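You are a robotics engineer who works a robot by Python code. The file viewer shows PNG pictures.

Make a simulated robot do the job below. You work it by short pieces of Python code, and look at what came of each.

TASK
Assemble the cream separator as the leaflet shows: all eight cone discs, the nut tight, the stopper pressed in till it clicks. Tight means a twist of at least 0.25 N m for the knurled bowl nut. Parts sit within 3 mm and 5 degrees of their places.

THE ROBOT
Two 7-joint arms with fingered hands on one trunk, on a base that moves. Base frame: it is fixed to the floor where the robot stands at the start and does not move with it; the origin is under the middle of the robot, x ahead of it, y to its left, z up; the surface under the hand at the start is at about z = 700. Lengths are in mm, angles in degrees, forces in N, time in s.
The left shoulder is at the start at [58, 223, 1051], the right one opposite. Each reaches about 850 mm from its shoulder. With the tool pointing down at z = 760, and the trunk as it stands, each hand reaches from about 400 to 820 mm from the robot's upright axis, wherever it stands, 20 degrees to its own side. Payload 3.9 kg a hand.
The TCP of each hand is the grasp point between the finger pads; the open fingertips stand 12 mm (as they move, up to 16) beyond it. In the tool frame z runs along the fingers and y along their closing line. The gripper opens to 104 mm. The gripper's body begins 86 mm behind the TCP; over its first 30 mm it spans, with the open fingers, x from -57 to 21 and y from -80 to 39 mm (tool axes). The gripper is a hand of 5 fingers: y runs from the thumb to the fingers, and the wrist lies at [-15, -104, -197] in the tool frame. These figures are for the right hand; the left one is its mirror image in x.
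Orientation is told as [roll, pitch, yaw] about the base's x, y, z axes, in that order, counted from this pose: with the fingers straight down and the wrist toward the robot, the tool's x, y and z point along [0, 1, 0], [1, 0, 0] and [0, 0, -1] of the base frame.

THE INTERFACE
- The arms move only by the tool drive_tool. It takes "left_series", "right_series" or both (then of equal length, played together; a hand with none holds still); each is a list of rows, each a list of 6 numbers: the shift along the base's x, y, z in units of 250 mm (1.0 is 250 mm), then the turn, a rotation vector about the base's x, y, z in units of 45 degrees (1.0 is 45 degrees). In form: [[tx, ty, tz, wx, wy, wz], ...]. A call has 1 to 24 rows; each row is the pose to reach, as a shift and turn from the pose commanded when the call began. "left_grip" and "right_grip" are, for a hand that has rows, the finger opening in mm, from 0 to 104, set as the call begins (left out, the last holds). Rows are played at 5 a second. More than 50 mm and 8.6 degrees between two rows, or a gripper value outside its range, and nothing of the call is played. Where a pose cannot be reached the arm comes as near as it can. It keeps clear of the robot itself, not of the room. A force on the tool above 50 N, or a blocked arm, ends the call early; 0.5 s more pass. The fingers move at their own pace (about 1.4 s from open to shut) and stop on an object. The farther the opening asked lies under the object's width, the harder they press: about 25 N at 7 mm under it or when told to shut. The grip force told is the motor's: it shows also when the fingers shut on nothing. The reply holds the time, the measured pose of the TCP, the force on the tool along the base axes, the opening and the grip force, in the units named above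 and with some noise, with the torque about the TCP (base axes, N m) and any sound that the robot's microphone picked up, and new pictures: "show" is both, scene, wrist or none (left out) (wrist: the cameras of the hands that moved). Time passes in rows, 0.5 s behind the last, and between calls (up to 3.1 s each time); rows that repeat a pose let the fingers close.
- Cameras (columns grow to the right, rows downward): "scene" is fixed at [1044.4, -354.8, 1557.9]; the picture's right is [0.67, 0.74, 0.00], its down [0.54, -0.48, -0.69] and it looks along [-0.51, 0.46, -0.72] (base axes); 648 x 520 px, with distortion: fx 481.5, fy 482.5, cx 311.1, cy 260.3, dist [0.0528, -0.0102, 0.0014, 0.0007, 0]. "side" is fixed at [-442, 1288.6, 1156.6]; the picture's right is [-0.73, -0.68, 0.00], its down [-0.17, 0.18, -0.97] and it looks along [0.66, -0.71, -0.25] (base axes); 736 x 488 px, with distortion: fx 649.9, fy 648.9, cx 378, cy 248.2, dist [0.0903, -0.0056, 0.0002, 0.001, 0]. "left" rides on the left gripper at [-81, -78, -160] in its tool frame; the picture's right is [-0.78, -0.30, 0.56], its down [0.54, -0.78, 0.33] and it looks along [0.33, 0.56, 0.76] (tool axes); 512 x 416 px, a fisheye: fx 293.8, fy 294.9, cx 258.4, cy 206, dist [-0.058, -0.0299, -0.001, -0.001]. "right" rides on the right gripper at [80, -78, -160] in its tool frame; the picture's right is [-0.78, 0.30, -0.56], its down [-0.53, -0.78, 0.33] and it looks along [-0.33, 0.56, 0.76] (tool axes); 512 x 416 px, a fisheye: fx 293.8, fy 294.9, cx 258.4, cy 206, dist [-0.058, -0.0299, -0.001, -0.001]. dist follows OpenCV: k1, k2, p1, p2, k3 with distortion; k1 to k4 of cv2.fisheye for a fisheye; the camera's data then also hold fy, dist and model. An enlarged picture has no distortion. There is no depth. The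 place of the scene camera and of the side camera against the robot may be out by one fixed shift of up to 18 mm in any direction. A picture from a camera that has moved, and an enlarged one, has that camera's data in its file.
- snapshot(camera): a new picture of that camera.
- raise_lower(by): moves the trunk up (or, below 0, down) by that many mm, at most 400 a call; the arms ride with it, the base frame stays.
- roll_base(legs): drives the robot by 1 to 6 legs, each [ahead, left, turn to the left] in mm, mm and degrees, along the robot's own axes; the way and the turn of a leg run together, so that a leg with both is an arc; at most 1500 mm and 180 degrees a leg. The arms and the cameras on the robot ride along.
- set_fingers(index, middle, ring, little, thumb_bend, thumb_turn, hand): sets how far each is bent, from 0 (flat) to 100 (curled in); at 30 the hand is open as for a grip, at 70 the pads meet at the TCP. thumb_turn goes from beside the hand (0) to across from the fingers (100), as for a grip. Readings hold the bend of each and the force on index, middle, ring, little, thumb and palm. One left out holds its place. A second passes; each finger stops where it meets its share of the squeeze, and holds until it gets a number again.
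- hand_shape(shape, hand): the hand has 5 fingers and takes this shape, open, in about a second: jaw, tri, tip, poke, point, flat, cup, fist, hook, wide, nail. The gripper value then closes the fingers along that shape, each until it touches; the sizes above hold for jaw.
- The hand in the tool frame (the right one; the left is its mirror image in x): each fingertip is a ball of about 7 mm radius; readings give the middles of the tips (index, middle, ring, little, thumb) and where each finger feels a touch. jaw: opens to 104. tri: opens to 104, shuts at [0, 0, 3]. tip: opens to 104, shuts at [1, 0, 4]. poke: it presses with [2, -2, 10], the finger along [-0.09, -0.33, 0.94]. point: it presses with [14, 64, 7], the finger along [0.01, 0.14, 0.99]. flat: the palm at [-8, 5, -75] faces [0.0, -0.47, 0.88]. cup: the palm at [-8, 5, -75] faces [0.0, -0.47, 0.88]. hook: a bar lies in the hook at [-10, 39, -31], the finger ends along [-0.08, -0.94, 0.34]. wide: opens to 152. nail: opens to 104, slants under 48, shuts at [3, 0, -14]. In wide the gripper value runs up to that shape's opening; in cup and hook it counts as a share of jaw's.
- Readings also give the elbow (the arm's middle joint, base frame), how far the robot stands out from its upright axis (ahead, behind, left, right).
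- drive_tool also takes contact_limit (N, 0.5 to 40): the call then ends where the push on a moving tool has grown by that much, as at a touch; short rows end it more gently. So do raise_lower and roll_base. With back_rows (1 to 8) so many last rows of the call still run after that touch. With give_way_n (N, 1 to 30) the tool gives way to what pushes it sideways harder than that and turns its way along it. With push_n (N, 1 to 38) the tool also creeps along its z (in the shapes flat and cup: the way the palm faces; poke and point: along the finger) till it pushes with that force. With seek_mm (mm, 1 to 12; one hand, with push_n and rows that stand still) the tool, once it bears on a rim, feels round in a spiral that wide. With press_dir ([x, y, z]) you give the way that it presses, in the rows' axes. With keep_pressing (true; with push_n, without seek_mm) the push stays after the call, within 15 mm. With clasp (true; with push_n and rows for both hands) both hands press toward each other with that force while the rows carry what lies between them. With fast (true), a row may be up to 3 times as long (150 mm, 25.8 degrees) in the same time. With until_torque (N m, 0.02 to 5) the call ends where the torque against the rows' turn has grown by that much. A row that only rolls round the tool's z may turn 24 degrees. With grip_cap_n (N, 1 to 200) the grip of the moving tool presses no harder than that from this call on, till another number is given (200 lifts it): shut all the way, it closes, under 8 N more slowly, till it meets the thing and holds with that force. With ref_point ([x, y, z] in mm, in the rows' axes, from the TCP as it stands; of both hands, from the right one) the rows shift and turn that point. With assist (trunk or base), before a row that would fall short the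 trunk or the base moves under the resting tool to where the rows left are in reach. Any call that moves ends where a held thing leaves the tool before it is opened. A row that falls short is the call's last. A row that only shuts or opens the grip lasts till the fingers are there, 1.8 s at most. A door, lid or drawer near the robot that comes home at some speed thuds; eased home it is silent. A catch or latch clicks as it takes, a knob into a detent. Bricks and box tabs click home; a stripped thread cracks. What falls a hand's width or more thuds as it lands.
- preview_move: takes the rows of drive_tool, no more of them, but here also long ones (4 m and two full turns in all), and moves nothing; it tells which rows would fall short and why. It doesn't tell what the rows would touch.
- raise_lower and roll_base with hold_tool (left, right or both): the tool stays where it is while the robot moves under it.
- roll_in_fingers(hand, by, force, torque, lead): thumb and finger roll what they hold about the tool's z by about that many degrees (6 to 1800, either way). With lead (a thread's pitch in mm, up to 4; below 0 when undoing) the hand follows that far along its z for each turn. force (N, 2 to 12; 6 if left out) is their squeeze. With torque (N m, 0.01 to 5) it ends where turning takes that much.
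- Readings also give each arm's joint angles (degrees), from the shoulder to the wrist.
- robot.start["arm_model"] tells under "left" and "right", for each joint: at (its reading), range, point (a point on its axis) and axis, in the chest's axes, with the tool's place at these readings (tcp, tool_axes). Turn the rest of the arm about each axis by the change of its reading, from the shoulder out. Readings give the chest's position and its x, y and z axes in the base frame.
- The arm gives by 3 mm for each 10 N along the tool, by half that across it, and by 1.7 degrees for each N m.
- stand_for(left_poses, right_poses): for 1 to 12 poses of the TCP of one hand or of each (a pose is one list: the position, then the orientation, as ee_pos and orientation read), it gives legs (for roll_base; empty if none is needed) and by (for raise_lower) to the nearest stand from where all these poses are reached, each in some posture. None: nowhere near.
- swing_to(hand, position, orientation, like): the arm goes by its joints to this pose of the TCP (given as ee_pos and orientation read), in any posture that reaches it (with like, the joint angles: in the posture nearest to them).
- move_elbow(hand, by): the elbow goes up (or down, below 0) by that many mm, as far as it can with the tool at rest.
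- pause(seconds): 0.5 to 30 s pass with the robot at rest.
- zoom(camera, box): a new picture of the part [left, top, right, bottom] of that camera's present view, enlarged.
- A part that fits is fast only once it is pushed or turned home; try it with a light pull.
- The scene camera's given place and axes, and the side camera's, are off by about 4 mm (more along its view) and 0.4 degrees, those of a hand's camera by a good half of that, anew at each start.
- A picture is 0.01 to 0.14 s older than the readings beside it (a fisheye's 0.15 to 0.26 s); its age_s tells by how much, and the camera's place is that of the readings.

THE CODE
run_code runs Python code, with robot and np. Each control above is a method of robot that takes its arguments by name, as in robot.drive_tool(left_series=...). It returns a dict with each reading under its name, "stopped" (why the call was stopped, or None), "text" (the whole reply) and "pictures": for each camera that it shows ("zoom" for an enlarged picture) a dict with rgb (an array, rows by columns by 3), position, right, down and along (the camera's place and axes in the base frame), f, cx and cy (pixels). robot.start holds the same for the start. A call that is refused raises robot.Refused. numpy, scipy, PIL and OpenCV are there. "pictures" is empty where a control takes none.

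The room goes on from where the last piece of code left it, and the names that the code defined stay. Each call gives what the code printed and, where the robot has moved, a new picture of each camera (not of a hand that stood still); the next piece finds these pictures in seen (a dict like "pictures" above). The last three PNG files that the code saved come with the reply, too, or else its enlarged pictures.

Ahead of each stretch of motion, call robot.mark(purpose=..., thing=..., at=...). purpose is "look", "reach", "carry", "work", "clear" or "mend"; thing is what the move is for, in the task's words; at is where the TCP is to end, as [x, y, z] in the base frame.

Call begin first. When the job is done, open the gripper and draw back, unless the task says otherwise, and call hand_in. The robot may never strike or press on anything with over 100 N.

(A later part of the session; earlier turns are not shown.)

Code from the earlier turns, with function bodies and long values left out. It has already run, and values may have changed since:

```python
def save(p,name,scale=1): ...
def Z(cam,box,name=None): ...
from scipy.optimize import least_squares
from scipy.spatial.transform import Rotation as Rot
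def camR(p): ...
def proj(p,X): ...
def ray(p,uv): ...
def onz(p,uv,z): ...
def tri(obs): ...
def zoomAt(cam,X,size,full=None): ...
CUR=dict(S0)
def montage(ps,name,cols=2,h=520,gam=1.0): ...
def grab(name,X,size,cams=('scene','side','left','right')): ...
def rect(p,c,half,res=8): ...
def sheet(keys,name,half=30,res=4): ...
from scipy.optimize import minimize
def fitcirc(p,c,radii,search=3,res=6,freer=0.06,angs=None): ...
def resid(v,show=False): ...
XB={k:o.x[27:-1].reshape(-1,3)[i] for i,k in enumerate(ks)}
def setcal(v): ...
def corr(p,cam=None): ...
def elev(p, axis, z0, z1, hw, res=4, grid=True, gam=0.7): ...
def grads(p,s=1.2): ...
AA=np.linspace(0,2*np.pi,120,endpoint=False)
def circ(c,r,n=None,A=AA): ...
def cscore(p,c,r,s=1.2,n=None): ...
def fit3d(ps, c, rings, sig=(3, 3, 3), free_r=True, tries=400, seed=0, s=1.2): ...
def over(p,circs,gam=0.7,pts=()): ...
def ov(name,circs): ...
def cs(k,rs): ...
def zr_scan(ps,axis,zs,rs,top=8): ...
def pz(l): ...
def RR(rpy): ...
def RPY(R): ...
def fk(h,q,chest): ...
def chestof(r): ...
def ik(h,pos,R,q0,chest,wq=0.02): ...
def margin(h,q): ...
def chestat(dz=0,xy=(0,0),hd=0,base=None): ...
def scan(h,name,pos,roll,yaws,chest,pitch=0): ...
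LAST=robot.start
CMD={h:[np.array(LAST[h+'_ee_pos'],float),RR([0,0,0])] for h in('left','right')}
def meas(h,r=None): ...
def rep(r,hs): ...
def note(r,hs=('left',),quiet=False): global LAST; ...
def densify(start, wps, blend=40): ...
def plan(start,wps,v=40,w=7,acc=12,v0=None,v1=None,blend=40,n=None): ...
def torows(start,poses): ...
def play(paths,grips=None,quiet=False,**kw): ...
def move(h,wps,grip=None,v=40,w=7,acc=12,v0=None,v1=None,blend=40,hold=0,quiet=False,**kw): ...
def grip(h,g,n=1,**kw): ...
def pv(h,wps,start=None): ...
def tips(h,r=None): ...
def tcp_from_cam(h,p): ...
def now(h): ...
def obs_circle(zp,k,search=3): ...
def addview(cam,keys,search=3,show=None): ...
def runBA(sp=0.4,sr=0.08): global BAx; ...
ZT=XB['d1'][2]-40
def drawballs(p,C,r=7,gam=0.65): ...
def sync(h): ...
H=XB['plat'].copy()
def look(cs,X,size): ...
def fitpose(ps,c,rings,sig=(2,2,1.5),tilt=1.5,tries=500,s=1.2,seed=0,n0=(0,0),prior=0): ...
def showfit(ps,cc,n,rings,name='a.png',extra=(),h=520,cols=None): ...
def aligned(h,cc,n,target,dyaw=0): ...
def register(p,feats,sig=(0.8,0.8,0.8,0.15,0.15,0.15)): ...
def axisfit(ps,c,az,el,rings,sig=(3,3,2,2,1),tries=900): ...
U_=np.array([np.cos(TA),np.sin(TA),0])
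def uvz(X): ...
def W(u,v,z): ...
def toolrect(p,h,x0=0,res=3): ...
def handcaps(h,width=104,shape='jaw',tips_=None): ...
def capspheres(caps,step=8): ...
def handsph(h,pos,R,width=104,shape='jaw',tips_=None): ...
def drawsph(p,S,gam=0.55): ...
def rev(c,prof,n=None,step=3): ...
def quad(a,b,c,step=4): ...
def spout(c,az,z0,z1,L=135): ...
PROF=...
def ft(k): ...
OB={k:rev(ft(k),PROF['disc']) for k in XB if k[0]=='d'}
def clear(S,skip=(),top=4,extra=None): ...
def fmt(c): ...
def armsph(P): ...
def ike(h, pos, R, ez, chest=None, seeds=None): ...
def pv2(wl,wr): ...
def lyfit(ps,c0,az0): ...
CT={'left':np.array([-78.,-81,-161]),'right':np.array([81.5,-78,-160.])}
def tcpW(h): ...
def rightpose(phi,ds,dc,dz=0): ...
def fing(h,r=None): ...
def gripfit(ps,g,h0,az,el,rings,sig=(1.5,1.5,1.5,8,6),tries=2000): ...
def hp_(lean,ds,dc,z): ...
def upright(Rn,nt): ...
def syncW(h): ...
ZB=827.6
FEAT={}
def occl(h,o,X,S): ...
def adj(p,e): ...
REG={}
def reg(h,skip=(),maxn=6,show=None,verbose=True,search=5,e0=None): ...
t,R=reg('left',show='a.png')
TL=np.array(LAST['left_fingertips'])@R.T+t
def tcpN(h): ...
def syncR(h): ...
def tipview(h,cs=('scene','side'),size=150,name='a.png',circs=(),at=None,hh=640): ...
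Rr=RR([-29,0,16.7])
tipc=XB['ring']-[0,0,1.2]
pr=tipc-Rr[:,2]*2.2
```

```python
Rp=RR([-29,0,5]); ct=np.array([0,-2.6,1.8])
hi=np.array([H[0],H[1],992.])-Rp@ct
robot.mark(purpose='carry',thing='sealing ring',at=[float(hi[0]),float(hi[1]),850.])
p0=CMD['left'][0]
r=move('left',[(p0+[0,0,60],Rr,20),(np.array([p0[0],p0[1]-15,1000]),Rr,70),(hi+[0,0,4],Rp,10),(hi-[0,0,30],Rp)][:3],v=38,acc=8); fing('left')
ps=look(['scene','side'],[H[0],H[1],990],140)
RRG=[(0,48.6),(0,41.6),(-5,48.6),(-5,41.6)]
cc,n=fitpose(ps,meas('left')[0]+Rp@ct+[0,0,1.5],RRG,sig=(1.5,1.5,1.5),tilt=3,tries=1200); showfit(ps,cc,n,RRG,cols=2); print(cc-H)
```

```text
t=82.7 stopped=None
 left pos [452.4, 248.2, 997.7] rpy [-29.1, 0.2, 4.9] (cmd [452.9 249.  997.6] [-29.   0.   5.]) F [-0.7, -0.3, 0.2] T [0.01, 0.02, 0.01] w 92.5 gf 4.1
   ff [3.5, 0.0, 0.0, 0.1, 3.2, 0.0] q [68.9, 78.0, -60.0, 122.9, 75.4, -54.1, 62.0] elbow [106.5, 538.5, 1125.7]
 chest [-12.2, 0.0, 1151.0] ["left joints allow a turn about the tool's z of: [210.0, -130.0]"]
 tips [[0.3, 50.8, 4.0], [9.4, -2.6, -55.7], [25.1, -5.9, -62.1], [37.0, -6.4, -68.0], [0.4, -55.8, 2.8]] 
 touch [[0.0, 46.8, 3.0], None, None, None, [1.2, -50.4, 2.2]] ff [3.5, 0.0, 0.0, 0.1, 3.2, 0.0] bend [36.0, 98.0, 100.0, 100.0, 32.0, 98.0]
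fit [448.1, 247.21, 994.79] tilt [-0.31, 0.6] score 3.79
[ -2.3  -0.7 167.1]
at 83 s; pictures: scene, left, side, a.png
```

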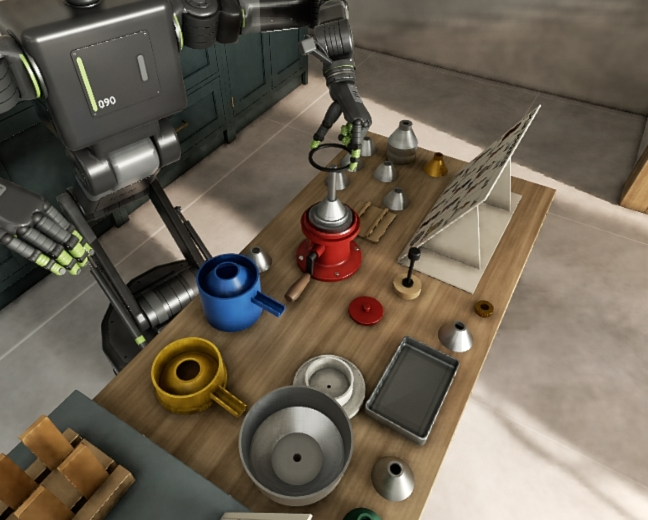

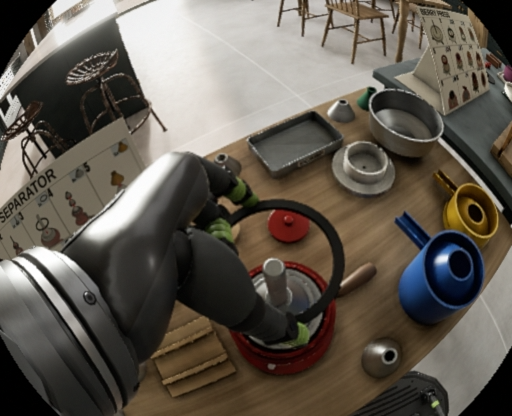

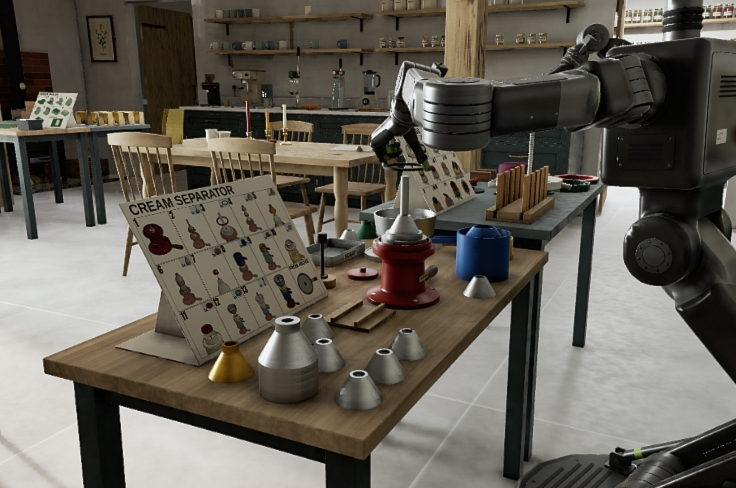

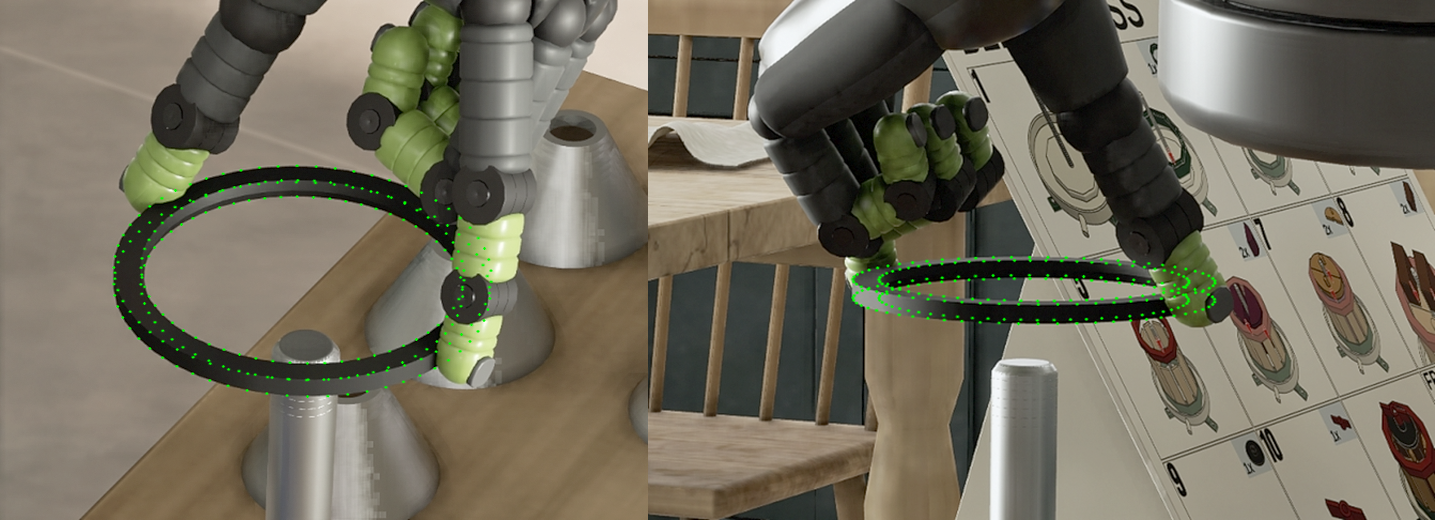

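```python
AX=np.array([450.3,247.5,0])
def tocen(h,cc,z): return CMD[h][0]+np.array([AX[0]-cc[0],AX[1]-cc[1],z-cc[2]])
r=move('left',[(tocen('left',cc,955),None,10),(tocen('left',cc,862),None)],v=24,acc=6); fing('left')
ps=look(['scene','side'],[H[0],H[1],865],140)
cc,n=fitpose(ps,[AX[0],AX[1],862],RRG,sig=(1.2,1.2,1.2),tilt=1.5,tries=700); showfit(ps,cc,n,RRG,cols=2); print(cc-AX)
```

```text
t=85.7 stopped=None
 left pos [456.4, 250.3, 866.6] rpy [-29.1, 0.2, 4.8] (cmd [455.1 249.2 864.8] [-29.   0.   5.]) F [-0.1, 0.0, 0.4] T [-0.01, -0.02, -0.02] w 89.4 gf 4.4
   ff [3.8, 0.0, 0.0, 0.0, 3.8, 0.1] q [53.0, 75.1, -67.1, 117.9, 56.6, -36.7, 66.6] elbow [108.4, 534.8, 1089.1]
 chest [-12.3, 0.0, 1151.0] ["left joints allow a turn about the tool's z of: [10.0, -130.0]"]
 tips [[0.1, 50.5, 4.1], [9.4, -2.6, -55.7], [25.1, -5.9, -62.1], [37.0, -6.4, -68.0], [0.0, -56.7, 1.9]] 
 touch [[-0.2, 44.1, 2.6], None, None, None, [0.3, -50.8, 0.9]] ff [3.8, 0.0, 0.0, 0.0, 3.8, 0.1] bend [37.0, 98.0, 100.0, 100.0, 34.0, 98.0]
fit [450.71, 248.98, 864.58] tilt [-0.31, 1.17] score 2.57
[  0.4   1.5 864.6]
at 86 s; pictures: scene, left, side, a.png
```

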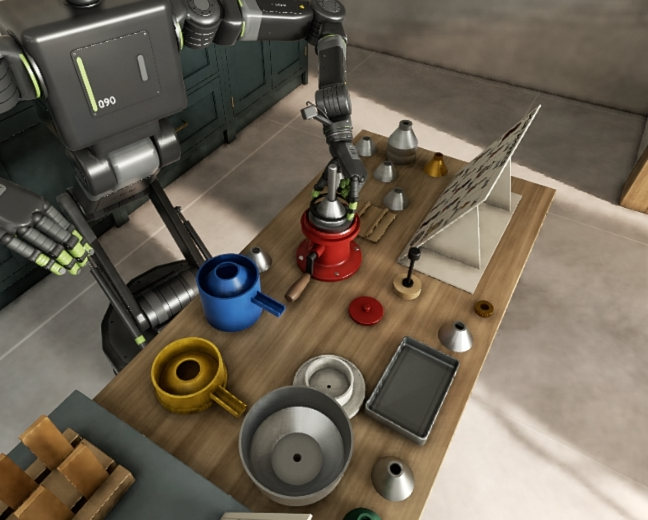

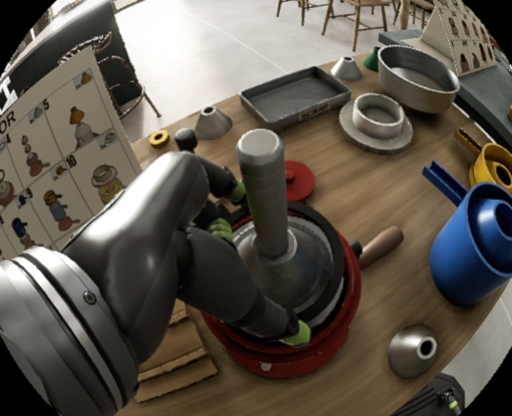

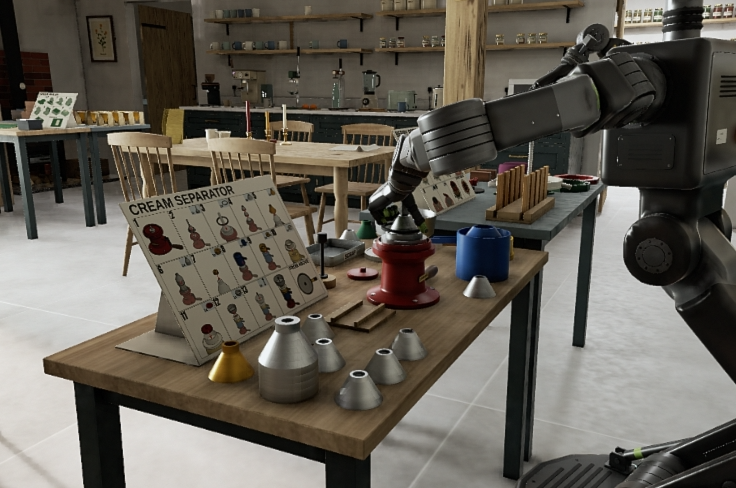

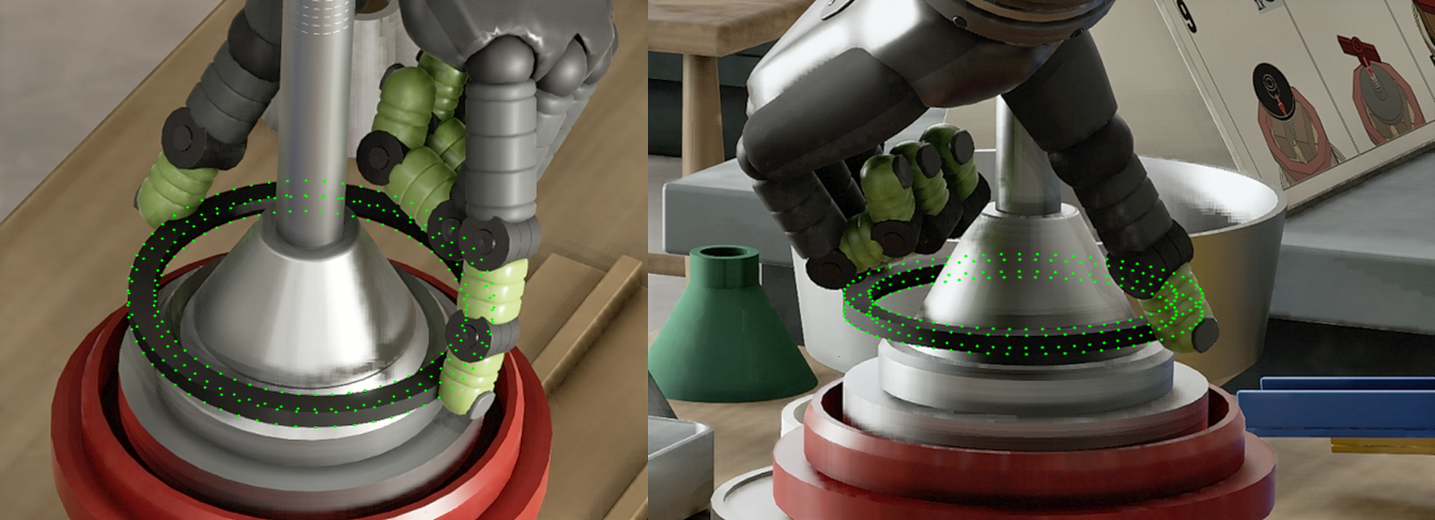

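```python
r=move('left',[(tocen('left',cc,859),None,2),(tocen('left',cc,849.5),None)],v=4,acc=3,v0=3,v1=2,contact_limit=2.5); fing('left')
ps=look(['scene','side'],[H[0],H[1],855],140)
cc,n=fitpose(ps,[AX[0],AX[1],meas('left')[0][2]-2],RRG[:3],sig=(1,1,1.2),tilt=1.5,tries=700); showfit(ps,cc,n,RRG[:3],cols=2); print(cc-AX)
```

```text
t=87.3 stopped=None
 left pos [455.2, 247.8, 851.1] rpy [-29.1, 0.2, 5.0] (cmd [454.7 247.8 849.7] [-29.   0.   5.]) F [-1.0, 0.6, -0.6] T [-0.02, 0.0, 0.0] w 90.2 gf 3.5
   ff [3.2, 0.0, 0.0, 0.0, 3.3, 0.0] q [54.0, 74.5, -70.8, 117.1, 53.6, -34.7, 68.9] elbow [111.4, 533.6, 1084.9]
 chest [-11.3, 0.1, 1149.4] ["left joints allow a turn about the tool's z of: [10.0, -130.0]"]
 tips [[1.2, 49.6, 4.0], [9.4, -2.6, -55.7], [25.1, -5.9, -62.1], [37.0, -6.4, -68.0], [0.0, -56.7, 1.9]] 
 touch [[0.9, 45.1, 3.3], None, None, None, [1.2, -49.8, 1.0]] ff [3.2, 0.0, 0.0, 0.0, 3.3, 0.0] bend [36.0, 98.0, 100.0, 100.0, 34.0, 98.0]
fit [450.28, 246.65, 848.55] tilt [0.03, 1.6] score 2.09
[ -0.   -0.9 848.6]
at 87 s; pictures: scene, left, side, a.png
```

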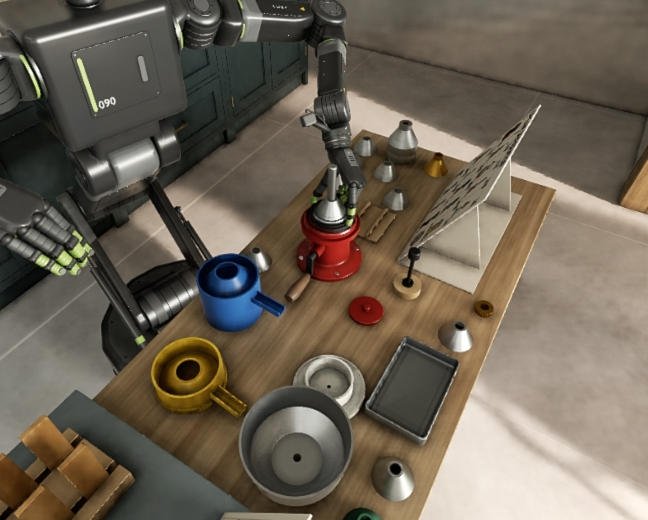

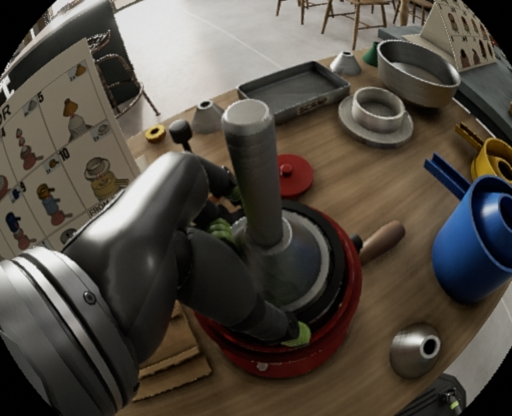

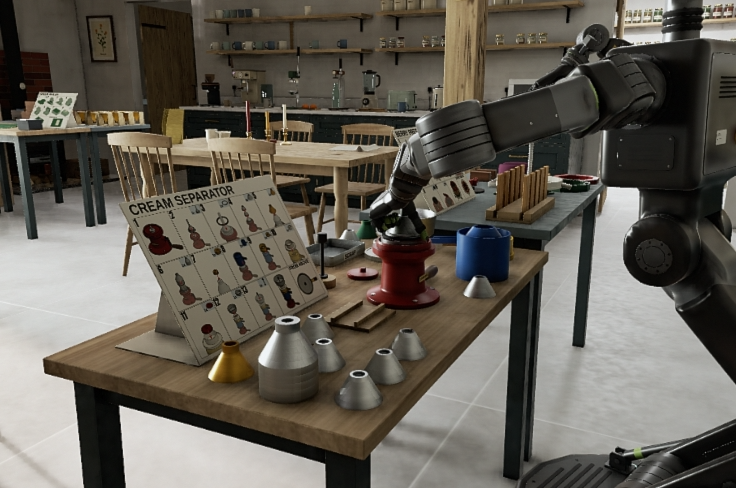

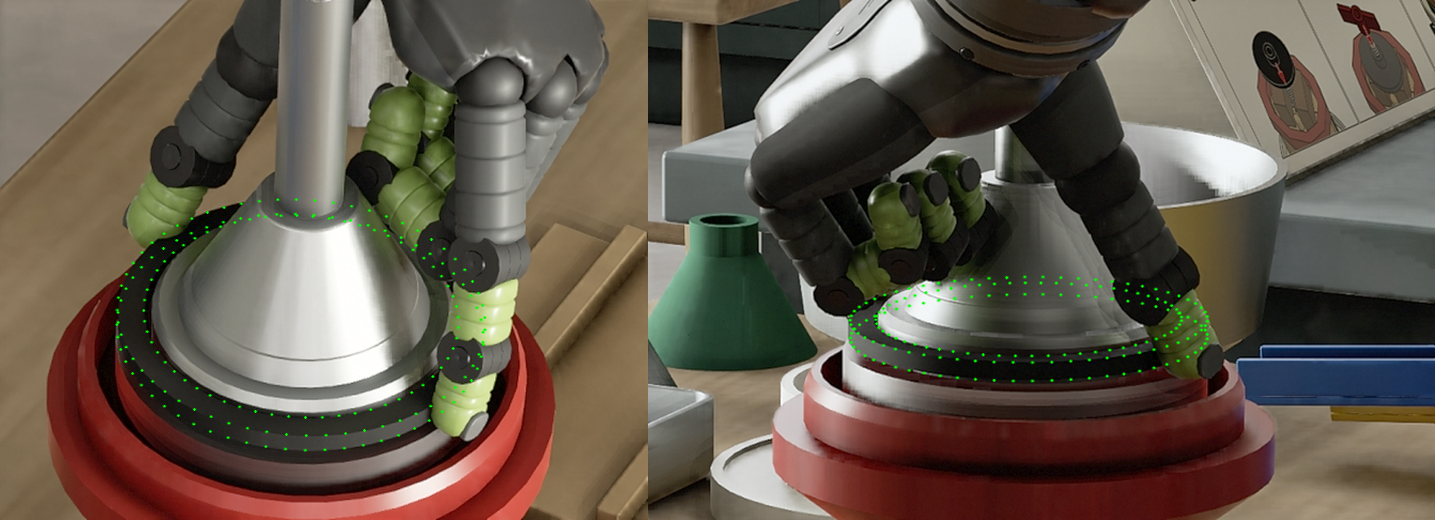

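```python
OB.pop('ring',None); FEAT.pop('ring',None)
CH=chestof(LAST)
TD=np.array([[0,38,3],[9.4,-3,-56],[25,-6.5,-62],[37,-6.5,-68],[0,-38,2.5]])
gone=[]
for k in['d5','d4','d3','d2','d1']:
    for y in(0,15,30,45,60):
        R=RR([-26,0,y]); p=np.array([*XB[k][:2],ZT+25])-R[:,2]*3
        S=handsph('left',p,R,62,'tip',TD); q,e1,e2,P=ik('left',p,R,LAST['left_joint angles'],CH)
        print(k,y,fmt(clear(S,gone+[k],2)),'| own',fmt(clear(S,[x for x in OB if x!=k],2)[:1]),'| arm',fmt(clear(armsph(P),gone,1)),q,'%.0f'%e1)
    gone.append(k)
robot.mark(purpose='clear',thing='sealing ring',at=[452.,285.,930.])
r=grip('left',100,quiet=True); fing('left')
```

```text
d5 0 table:18 d4:55 | own d5:6 | arm hood:63 [  7.3  62.3  -9.6  60.7 112.3 -52.1 -35.6] 0
d5 15 table:18 leaflet:57 | own d5:6 | arm hood:78 [  69.2   80.8 -113.3   73.1    3.    19.1  118.7] 0
d5 30 table:18 d4:54 | own d5:6 | arm hood:106 [  67.8   83.9 -111.7   83.2   46.6    1.8   84.7] 0
d5 45 table:18 d4:48 | own d5:6 | arm d3:125 [ 25.3  84.5 -65.2  91.2  10.7 -16.7 126.7] 0
d5 60 table:18 d4:42 | own d5:6 | arm d3:119 [ 32.4  83.3 -72.   96.7  10.2 -34.  138.7] 0
d4 0 hood:-10 table:18 | own d4:6 | arm hood:57 [ 44.   83.6 -95.2  54.6   5.9  49.8 101.6] 0
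d4 15 hood:-8 table:18 | own d4:6 | arm hood:74 [ 36.3  89.2 -90.1  67.7  18.4  33.7 100.7] 0
d4 30 hood:-10 table:18 | own d4:6 | arm hood:95 [ 34.2  93.  -90.3  78.8  44.1  19.7  86.6] 0
d4 45 hood:-2 table:18 | own d4:6 | arm hood:117 [ 35.4  95.1 -92.   88.2 104.7  13.4  36.9] 0
d4 60 hood:12 table:18 | own d4:6 | arm d2:118 [  83.9   97.9 -133.5   95.7  -12.8  -20.3  159.3] 0
d3 0 table:18 d2:34 | own d3:6 | arm d2:127 [ 31.3  98.2 -93.   96.7  32.5  26.5  70.9] 0
d3 15 table:18 d2:26 | own d3:6 | arm d2:137 [  43.5  100.4 -106.8  104.    66.8   20.2   45.8] 0
d3 30 table:18 d2:23 | own d3:6 | arm d2:151 [ 103.2  118.8 -147.   111.1   23.    -5.5   82.3] 0
d3 45 table:18 d2:28 | own d3:6 | arm table:157 [  79.6  105.9 -139.3  117.5  -36.2  -28.9  162.8] 0
d3 60 table:18 d2:39 | own d3:6 | arm table:157 [  72.   100.2 -135.7  122.7  -25.   -47.1  167.7] 0
d2 0 table:18 d1:27 | own d2:6 | arm d1:129 [ 28.8  96.  -96.4  76.   27.6  45.6  78. ] 0
d2 15 table:18 d1:19 | own d2:6 | arm d1:138 [  33.5   99.3 -103.6   84.9   46.4   36.4   70.3] 0
d2 30 d1:16 table:18 | own d2:6 | arm d1:151 [  43.4  102.3 -113.1   93.6   70.2   28.5   55.8] 0
d2 45 table:18 d1:22 | own d2:6 | arm table:156 [ 101.1  123.4 -142.3  101.7   45.8   -2.9   67.5] 0
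d2 60 table:18 d1:33 | own d2:6 | arm table:157 [  89.7  116.3 -142.1  108.7  -25.7  -21.9  157. ] 0
d1 0 hood:12 table:18 | own d1:6 | arm table:156 [ 23.2  86.6 -99.1  46.2  30.1  66.7  82.9] 0
d1 15 hood:8 table:18 | own d1:6 | arm table:156 [  24.8   92.2 -103.5   59.8   43.8   54.8   81.1] 0
d1 30 hood:10 table:18 | own d1:6 | arm table:156 [  30.9   96.7 -109.7   71.7   58.5   43.8   76.3] 0
d1 45 hood:17 table:18 | own d1:6 | arm table:156 [  40.6  100.6 -116.7   82.3   77.2   33.4   65.9] 0
d1 60 table:18 hood:27 | own d1:6 | arm table:156 [ 102.5  124.2 -140.8   91.4   53.9   -3.6   68.7] 0
 tips [[0.5, 57.2, 2.9], [8.2, -4.0, -50.7], [24.8, -7.2, -56.7], [35.6, -8.8, -64.3], [-0.5, -58.0, 2.5]] 
 touch [None, [4.9, 1.4, -26.8], None, None, None] ff [0.0, 3.2, 0.1, 0.0, 0.0, 0.1] bend [33.0, 95.0, 96.0, 98.0, 32.0, 98.0]
at 88 s; pictures: scene, left, side
```

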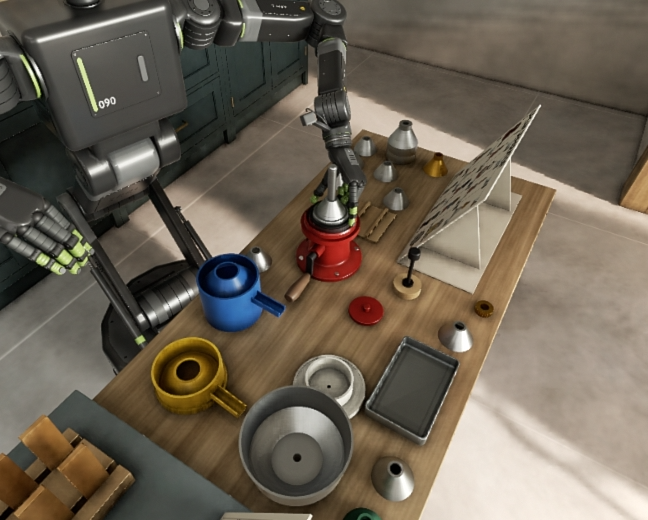

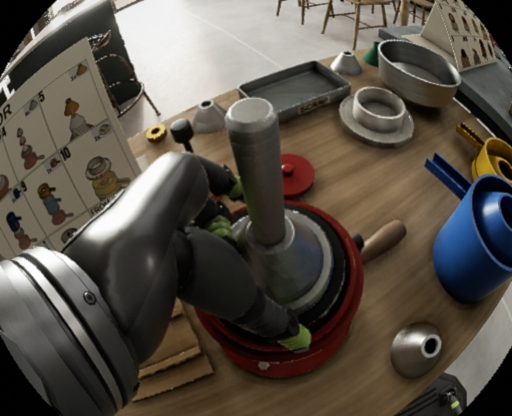

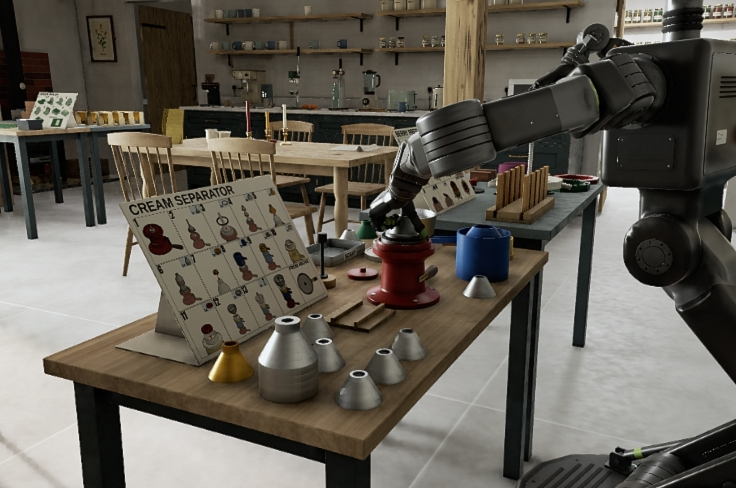

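```python
def dgrasp(k,lean,yaw,hz=25):
    R=RR([lean,0,yaw]); return np.array([*XB[k][:2],ZT+hz])-R[:,2]*3,R
syncR('left'); p0,Rc=CMD['left']
pd,Rd=dgrasp('d5',-26,12)
WP=[(p0+[-1,14,28],Rc,15),(p0+[-6,70,62],Rc,40),(pd+[0,0,110],Rd,60),(pd,Rd)]
pv('left',WP)
print(min((clear(handsph('left',p,R,90,'tip',TD+[[0,18,0],[0,0,0],[0,0,0],[0,0,0],[0,-18,0]]),top=1)[0][1],i) for i,(p,R) in enumerate(plan(CMD['left'],WP,v=10)) if i>3))
r=move('left',WP[:2],v=30,acc=8,v1=25,quiet=True)
robot.mark(purpose='reach',thing='cone disc 1',at=[float(x) for x in pd])
r=move('left',WP[2:],v=36,acc=8,v0=20,grip=64); fing('left')
DISC=[(0,13.5),(0,9.5),(-40,36.5)]
tipview('left',('scene','side','left'),120,circs=[(XB['d5']+[0,0,dz],r_) for dz,r_ in DISC],hh=500)
ps=look(['scene','side'],[H[0],H[1],890],190)
cc,n=fitpose(ps,[AX[0],AX[1],844.6],RRG[:3],sig=(1,1,1),tilt=1,tries=400); showfit(ps,cc,n,RRG[:3],'b.png',cols=2,extra=[([AX[0],AX[1],ZB+145],7),([AX[0],AX[1],ZB+60],13.5)])
```

```text
every row is in reach
left fingertips at the last pose, as now bent (base frame): [[476.0, 546.0, 723.0], [410.0, 563.0, 767.0], [403.0, 580.0, 766.0], [399.0, 592.0, 768.0], [363.0, 522.0, 724.0]]
(9.103599719132319, 42)
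t=93.8 stopped=None
 left pos [419.4, 534.8, 727.4] rpy [-25.9, -0.1, 12.2] (cmd [419.3 536.6 728. ] [-26.   0.  12.]) F [-0.4, 0.6, 0.2] T [0.0, -0.02, -0.01] w 66.1 gf 0.0
   ff [0.1, 0.0, 0.1, 0.0, 0.1, 0.0] q [39.7, 80.9, -76.8, 72.2, 161.6, -22.1, -47.8] elbow [75.3, 542.9, 1092.9]
 chest [-11.7, 1.3, 1149.6] ["left joints allow a turn about the tool's z of: [50.0, 0.0]"]
 tips [[-0.3, 38.3, 4.3], [9.4, -3.4, -46.6], [24.4, -7.8, -55.4], [36.5, -7.8, -60.9], [0.2, -40.0, 2.7]] 
 touch None ff [0.1, 0.0, 0.1, 0.0, 0.1, 0.0] bend [45.0, 93.0, 95.0, 96.0, 43.0, 100.0]
fit [450.04, 247.55, 844.88] tilt [-0.04, -0.02] score 2.68
at 94 s; pictures: scene, left, side, a.png, b.png
```

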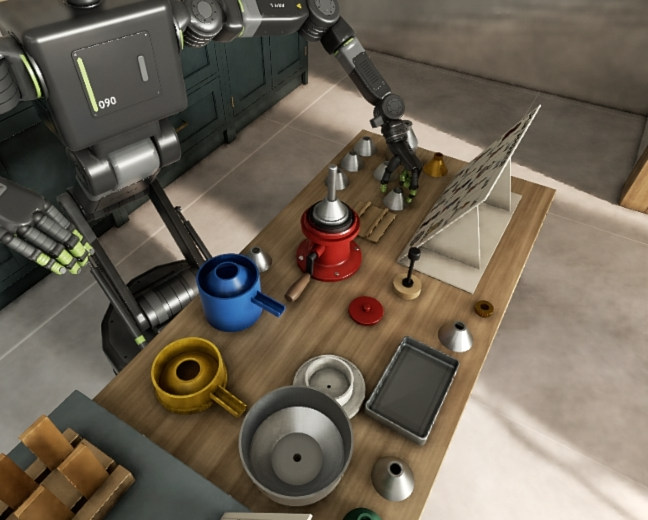

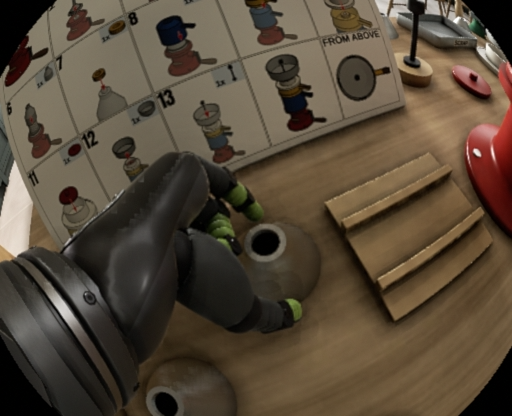

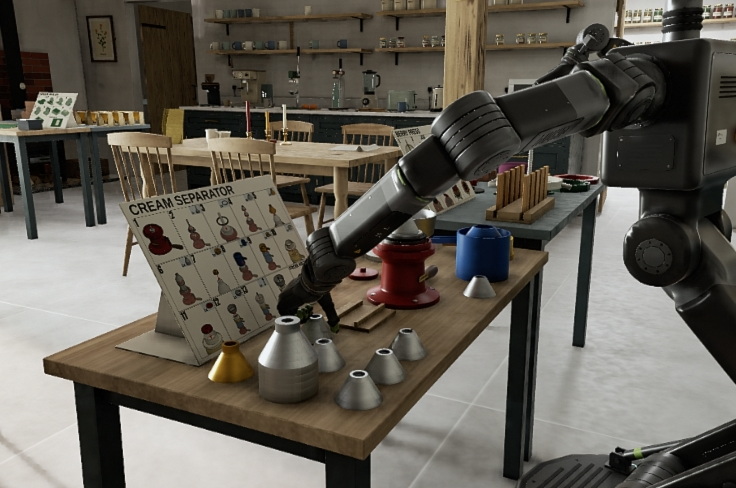

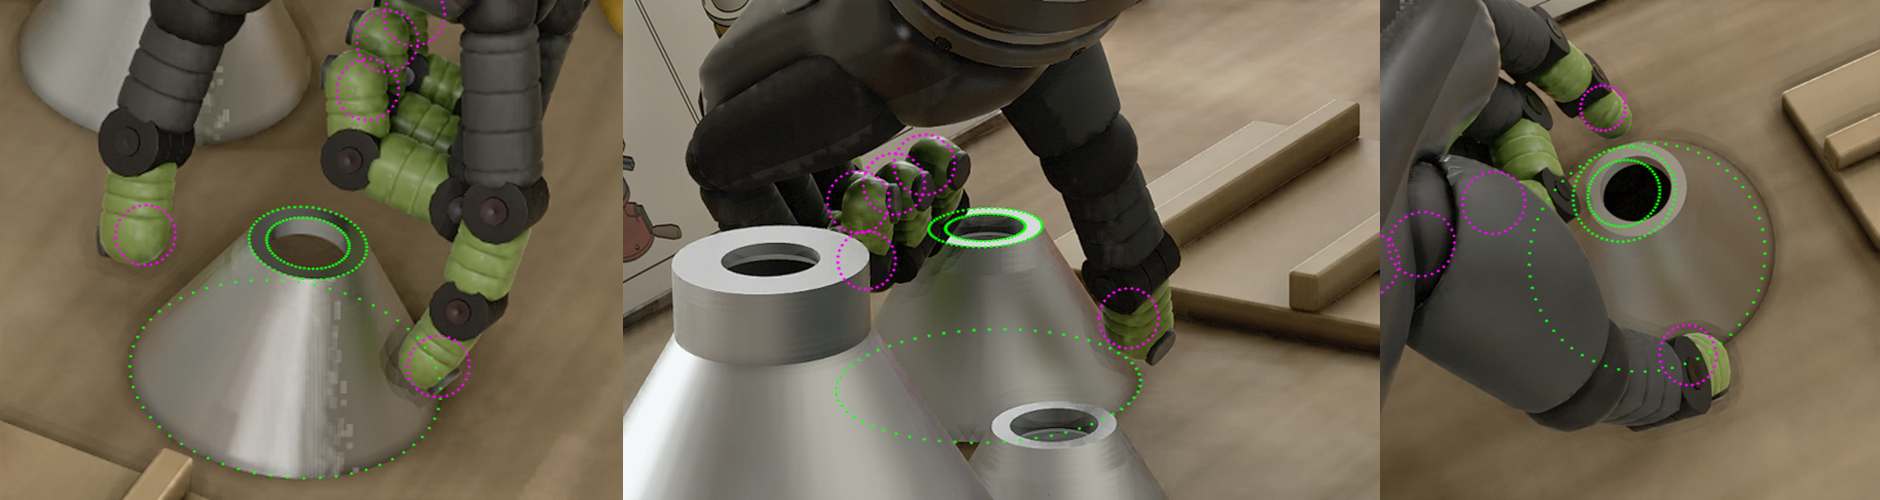

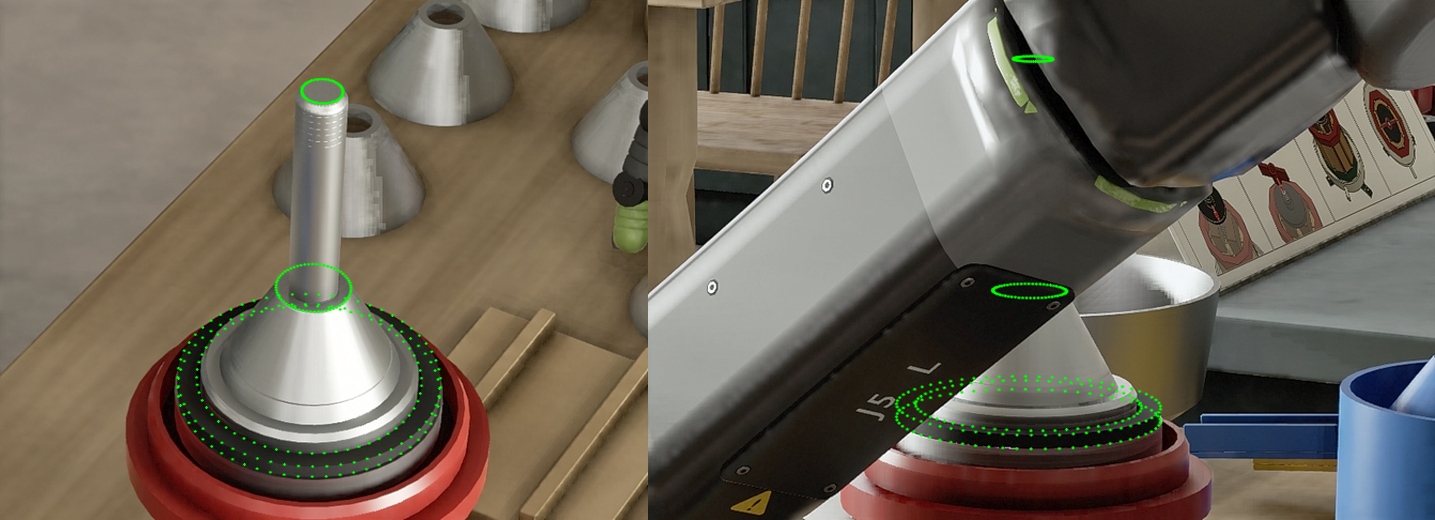

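```python
p0,Rc=CMD['left']
r=play({'left':[(p0+[0.4,1.0,0],Rc),(p0+[0.8,2,0],Rc)]+[(p0+[0.8,2,0],Rc)]*5},{'left':30},grip_cap_n=3); fing('left')
if min(r['left_finger forces'][0],r['left_finger forces'][4])>1:
    robot.mark(purpose='carry',thing='cone disc 1',at=[450.,249.,882.])
    p0,Rc=CMD['left']
    r=move('left',[(p0+[0,0,18],Rc)],v=7,acc=3); fing('left')
ps=look(['scene','side','left'],meas('left')[0],110)
cc,n=fitpose(ps[:2],[*XB['d5'][:2],meas('left')[0][2]+12.5],DISC,sig=(1.5,1.5,1.5),tilt=2,tries=600); showfit(ps,cc,n,DISC,h=500); p,R=meas('left'); print('top in tool',R.T@(cc-p),cc-p)
```

```text
t=95.2 stopped=None
 left pos [419.9, 535.8, 727.7] rpy [-25.9, -0.1, 12.2] (cmd [420.1 538.6 728. ] [-26.   0.  12.]) F [0.8, -0.5, 2.1] T [-0.03, -0.03, 0.03] w 43.0 gf 3.0
   ff [3.0, 0.0, 0.0, 0.0, 2.5, 0.1] q [34.6, 80.1, -70.3, 71.1, 158.0, -23.1, -45.5] elbow [68.4, 543.3, 1087.2]
 chest [-12.6, 0.9, 1151.9] ["left joints allow a turn about the tool's z of: [50.0, 0.0]"]
 tips [[-0.2, 25.3, 4.1], [7.5, -3.7, -52.7], [25.6, -5.6, -59.8], [35.9, -7.3, -66.1], [0.3, -32.8, 3.2]] 
 touch [[2.5, 20.3, 5.7], None, None, None, [0.3, -26.1, 6.8]] ff [3.0, 0.0, 0.0, 0.0, 2.5, 0.1] bend [55.0, 97.0, 98.0, 99.0, 52.0, 100.0]
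t=96.6 stopped=stopped in row 4 (left hand): the held thing left the tool; the commanded pose is now the measured one
 left pos [419.7, 536.8, 740.0] rpy [-25.9, -0.1, 12.2] (cmd [419.7 536.8 740. ] [-25.9  -0.1  12.2]) F [0.3, -0.1, 0.7] T [-0.03, -0.02, -0.01] w 30.0 gf 3.0
   ff [1.3, 0.0, 0.1, 0.0, 1.4, 0.1] q [35.8, 82.0, -70.6, 73.5, 155.5, -22.9, -42.2] elbow [68.7, 548.7, 1099.4]
 chest [-12.5, 1.1, 1151.9] ["left joints allow a turn about the tool's z of: [50.0, 0.0]", 'stopped in row 4 (left hand): the held thing left the tool; the commanded pose is now the measured one']
 tips [[0.5, 19.3, 3.6], [7.9, -4.5, -49.5], [24.8, -6.6, -58.6], [37.3, -8.5, -64.2], [0.2, -23.1, 2.9]] 
 touch [[1.8, 14.1, 6.3], None, None, None, [0.6, -17.0, 5.3]] ff [1.3, 0.0, 0.1, 0.0, 1.4, 0.1] bend [60.0, 95.0, 97.0, 98.0, 57.0, 100.0]
fit [421.33, 533.1, 746.11] tilt [1.49, 1.13] score 1.21
top in tool [-6.2  0.8 -3.8] [ 1.6 -3.7  6.1]
at 97 s; pictures: scene, left, side, a.png
```

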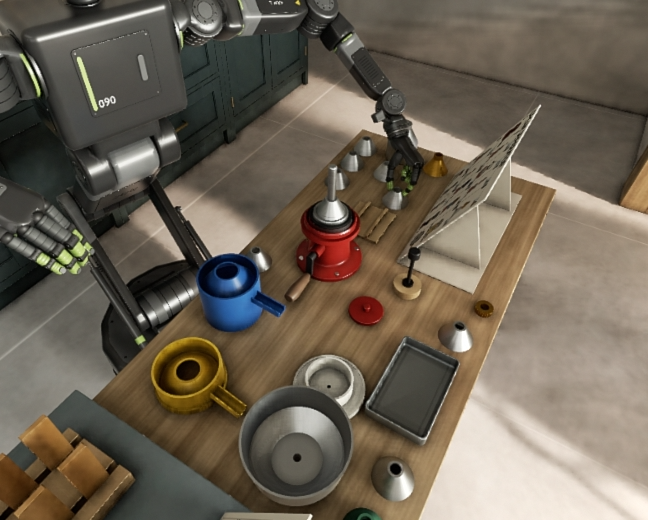

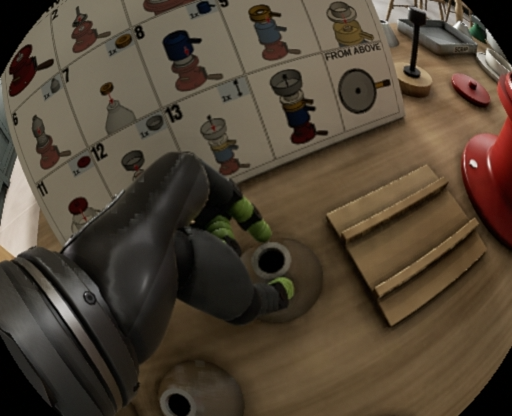

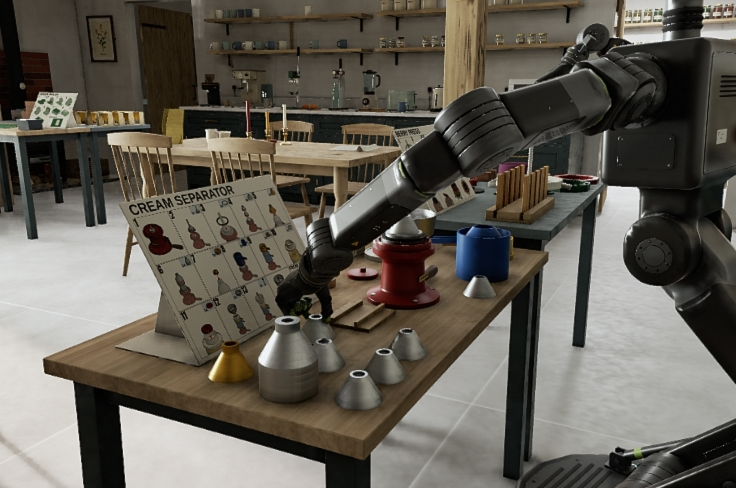

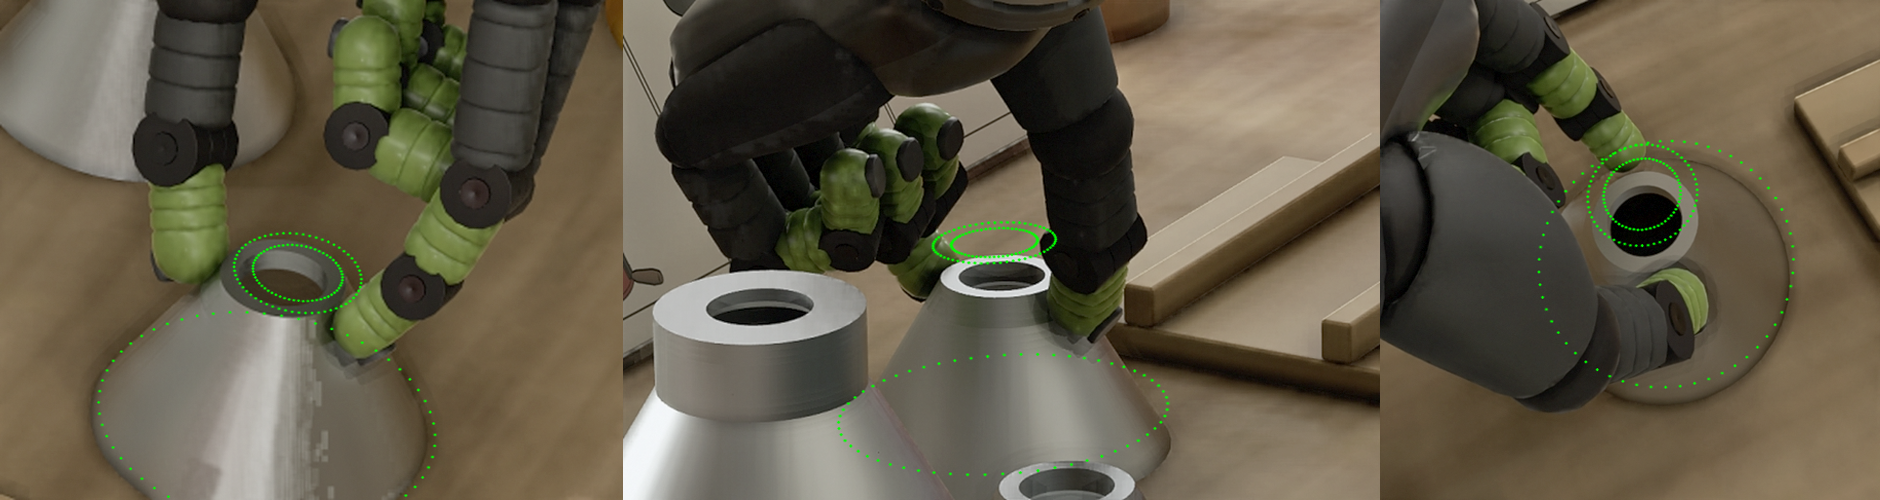

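```python
def finddisc(k,cs=('scene','side'),z=None):
    ps=look(cs,XB[k]-[0,0,15],110); f=fit3d(ps,XB[k],DISC,sig=(2,2,0),free_r=False,tries=150); print(k,f[0],f[0]-XB[k],f[2]); XB[k]=f[0]; OB[k]=rev(ft(k),PROF['disc']); return ps
finddisc('d5')
robot.mark(purpose='mend',thing='cone disc 1',at=[float(x) for x in XB['d5']-[0,0,16]])
pd,Rd=dgrasp('d5',-26,12,21); pd=pd+[1,1,0]
p0,Rc=CMD['left']
r=play({'left':[(p0,Rc)]*2+plan(CMD['left'],[(pd,Rd)],v=7,acc=4)},{'left':62},quiet=True)
r=play({'left':[tuple(CMD['left'])]*8},{'left':25},grip_cap_n=12); fing('left')
r=play({'left':[tuple(CMD['left'])]*4}); fing('left')
```

```text
d5 [416.1 535.7 740.3] [-3.5  0.4  0. ] 4.03
t=101.7 stopped=None
 left pos [418.1, 537.6, 726.4] rpy [-25.9, -0.2, 12.1] (cmd [416.8 538.  724. ] [-26.   0.  12.]) F [0.7, 0.3, 3.1] T [0.0, 0.04, -0.02] w 39.9 gf 11.7
   ff [10.1, 0.1, 0.0, 0.1, 9.9, 0.0] q [28.4, 79.5, -63.1, 70.7, 155.4, -23.7, -44.3] elbow [68.6, 542.2, 1084.9]
 chest [-13.8, 1.1, 1152.6] ["left joints allow a turn about the tool's z of: [50.0, 0.0]"]
 tips [[0.1, 25.6, 4.3], [8.1, -2.2, -59.1], [25.1, -5.3, -64.8], [36.9, -5.6, -70.1], [0.8, -28.3, 3.5]] 
 touch [[0.6, 21.8, 5.6], None, None, None, [0.1, -25.1, 5.4]] ff [10.1, 0.1, 0.0, 0.1, 9.9, 0.0] bend [55.0, 100.0, 100.0, 100.0, 55.0, 100.0]
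t=102.6 stopped=None
 left pos [418.1, 537.6, 726.4] rpy [-25.9, -0.2, 12.1] (cmd [416.8 538.  724. ] [-26.   0.  12.]) F [0.5, 0.3, 2.7] T [-0.02, 0.0, -0.02] w 39.9 gf 12.6
   ff [10.1, 0.0, 0.0, 0.0, 9.8, 0.0] q [28.4, 79.5, -63.1, 70.7, 155.4, -23.7, -44.3] elbow [68.6, 542.2, 1084.9]
 chest [-13.8, 1.1, 1152.6] ["left joints allow a turn about the tool's z of: [50.0, 0.0]"]
 tips [[0.1, 25.6, 4.3], [8.1, -2.2, -59.1], [25.1, -5.3, -64.8], [36.9, -5.6, -70.1], [0.8, -28.3, 3.5]] 
 touch [[0.3, 22.1, 6.1], None, None, None, [-0.5, -24.8, 4.8]] ff [10.1, 0.0, 0.0, 0.0, 9.8, 0.0] bend [55.0, 100.0, 100.0, 100.0, 55.0, 100.0]
at 103 s; pictures: scene, left, side, 382_zoom.png, 383_zoom.png
```

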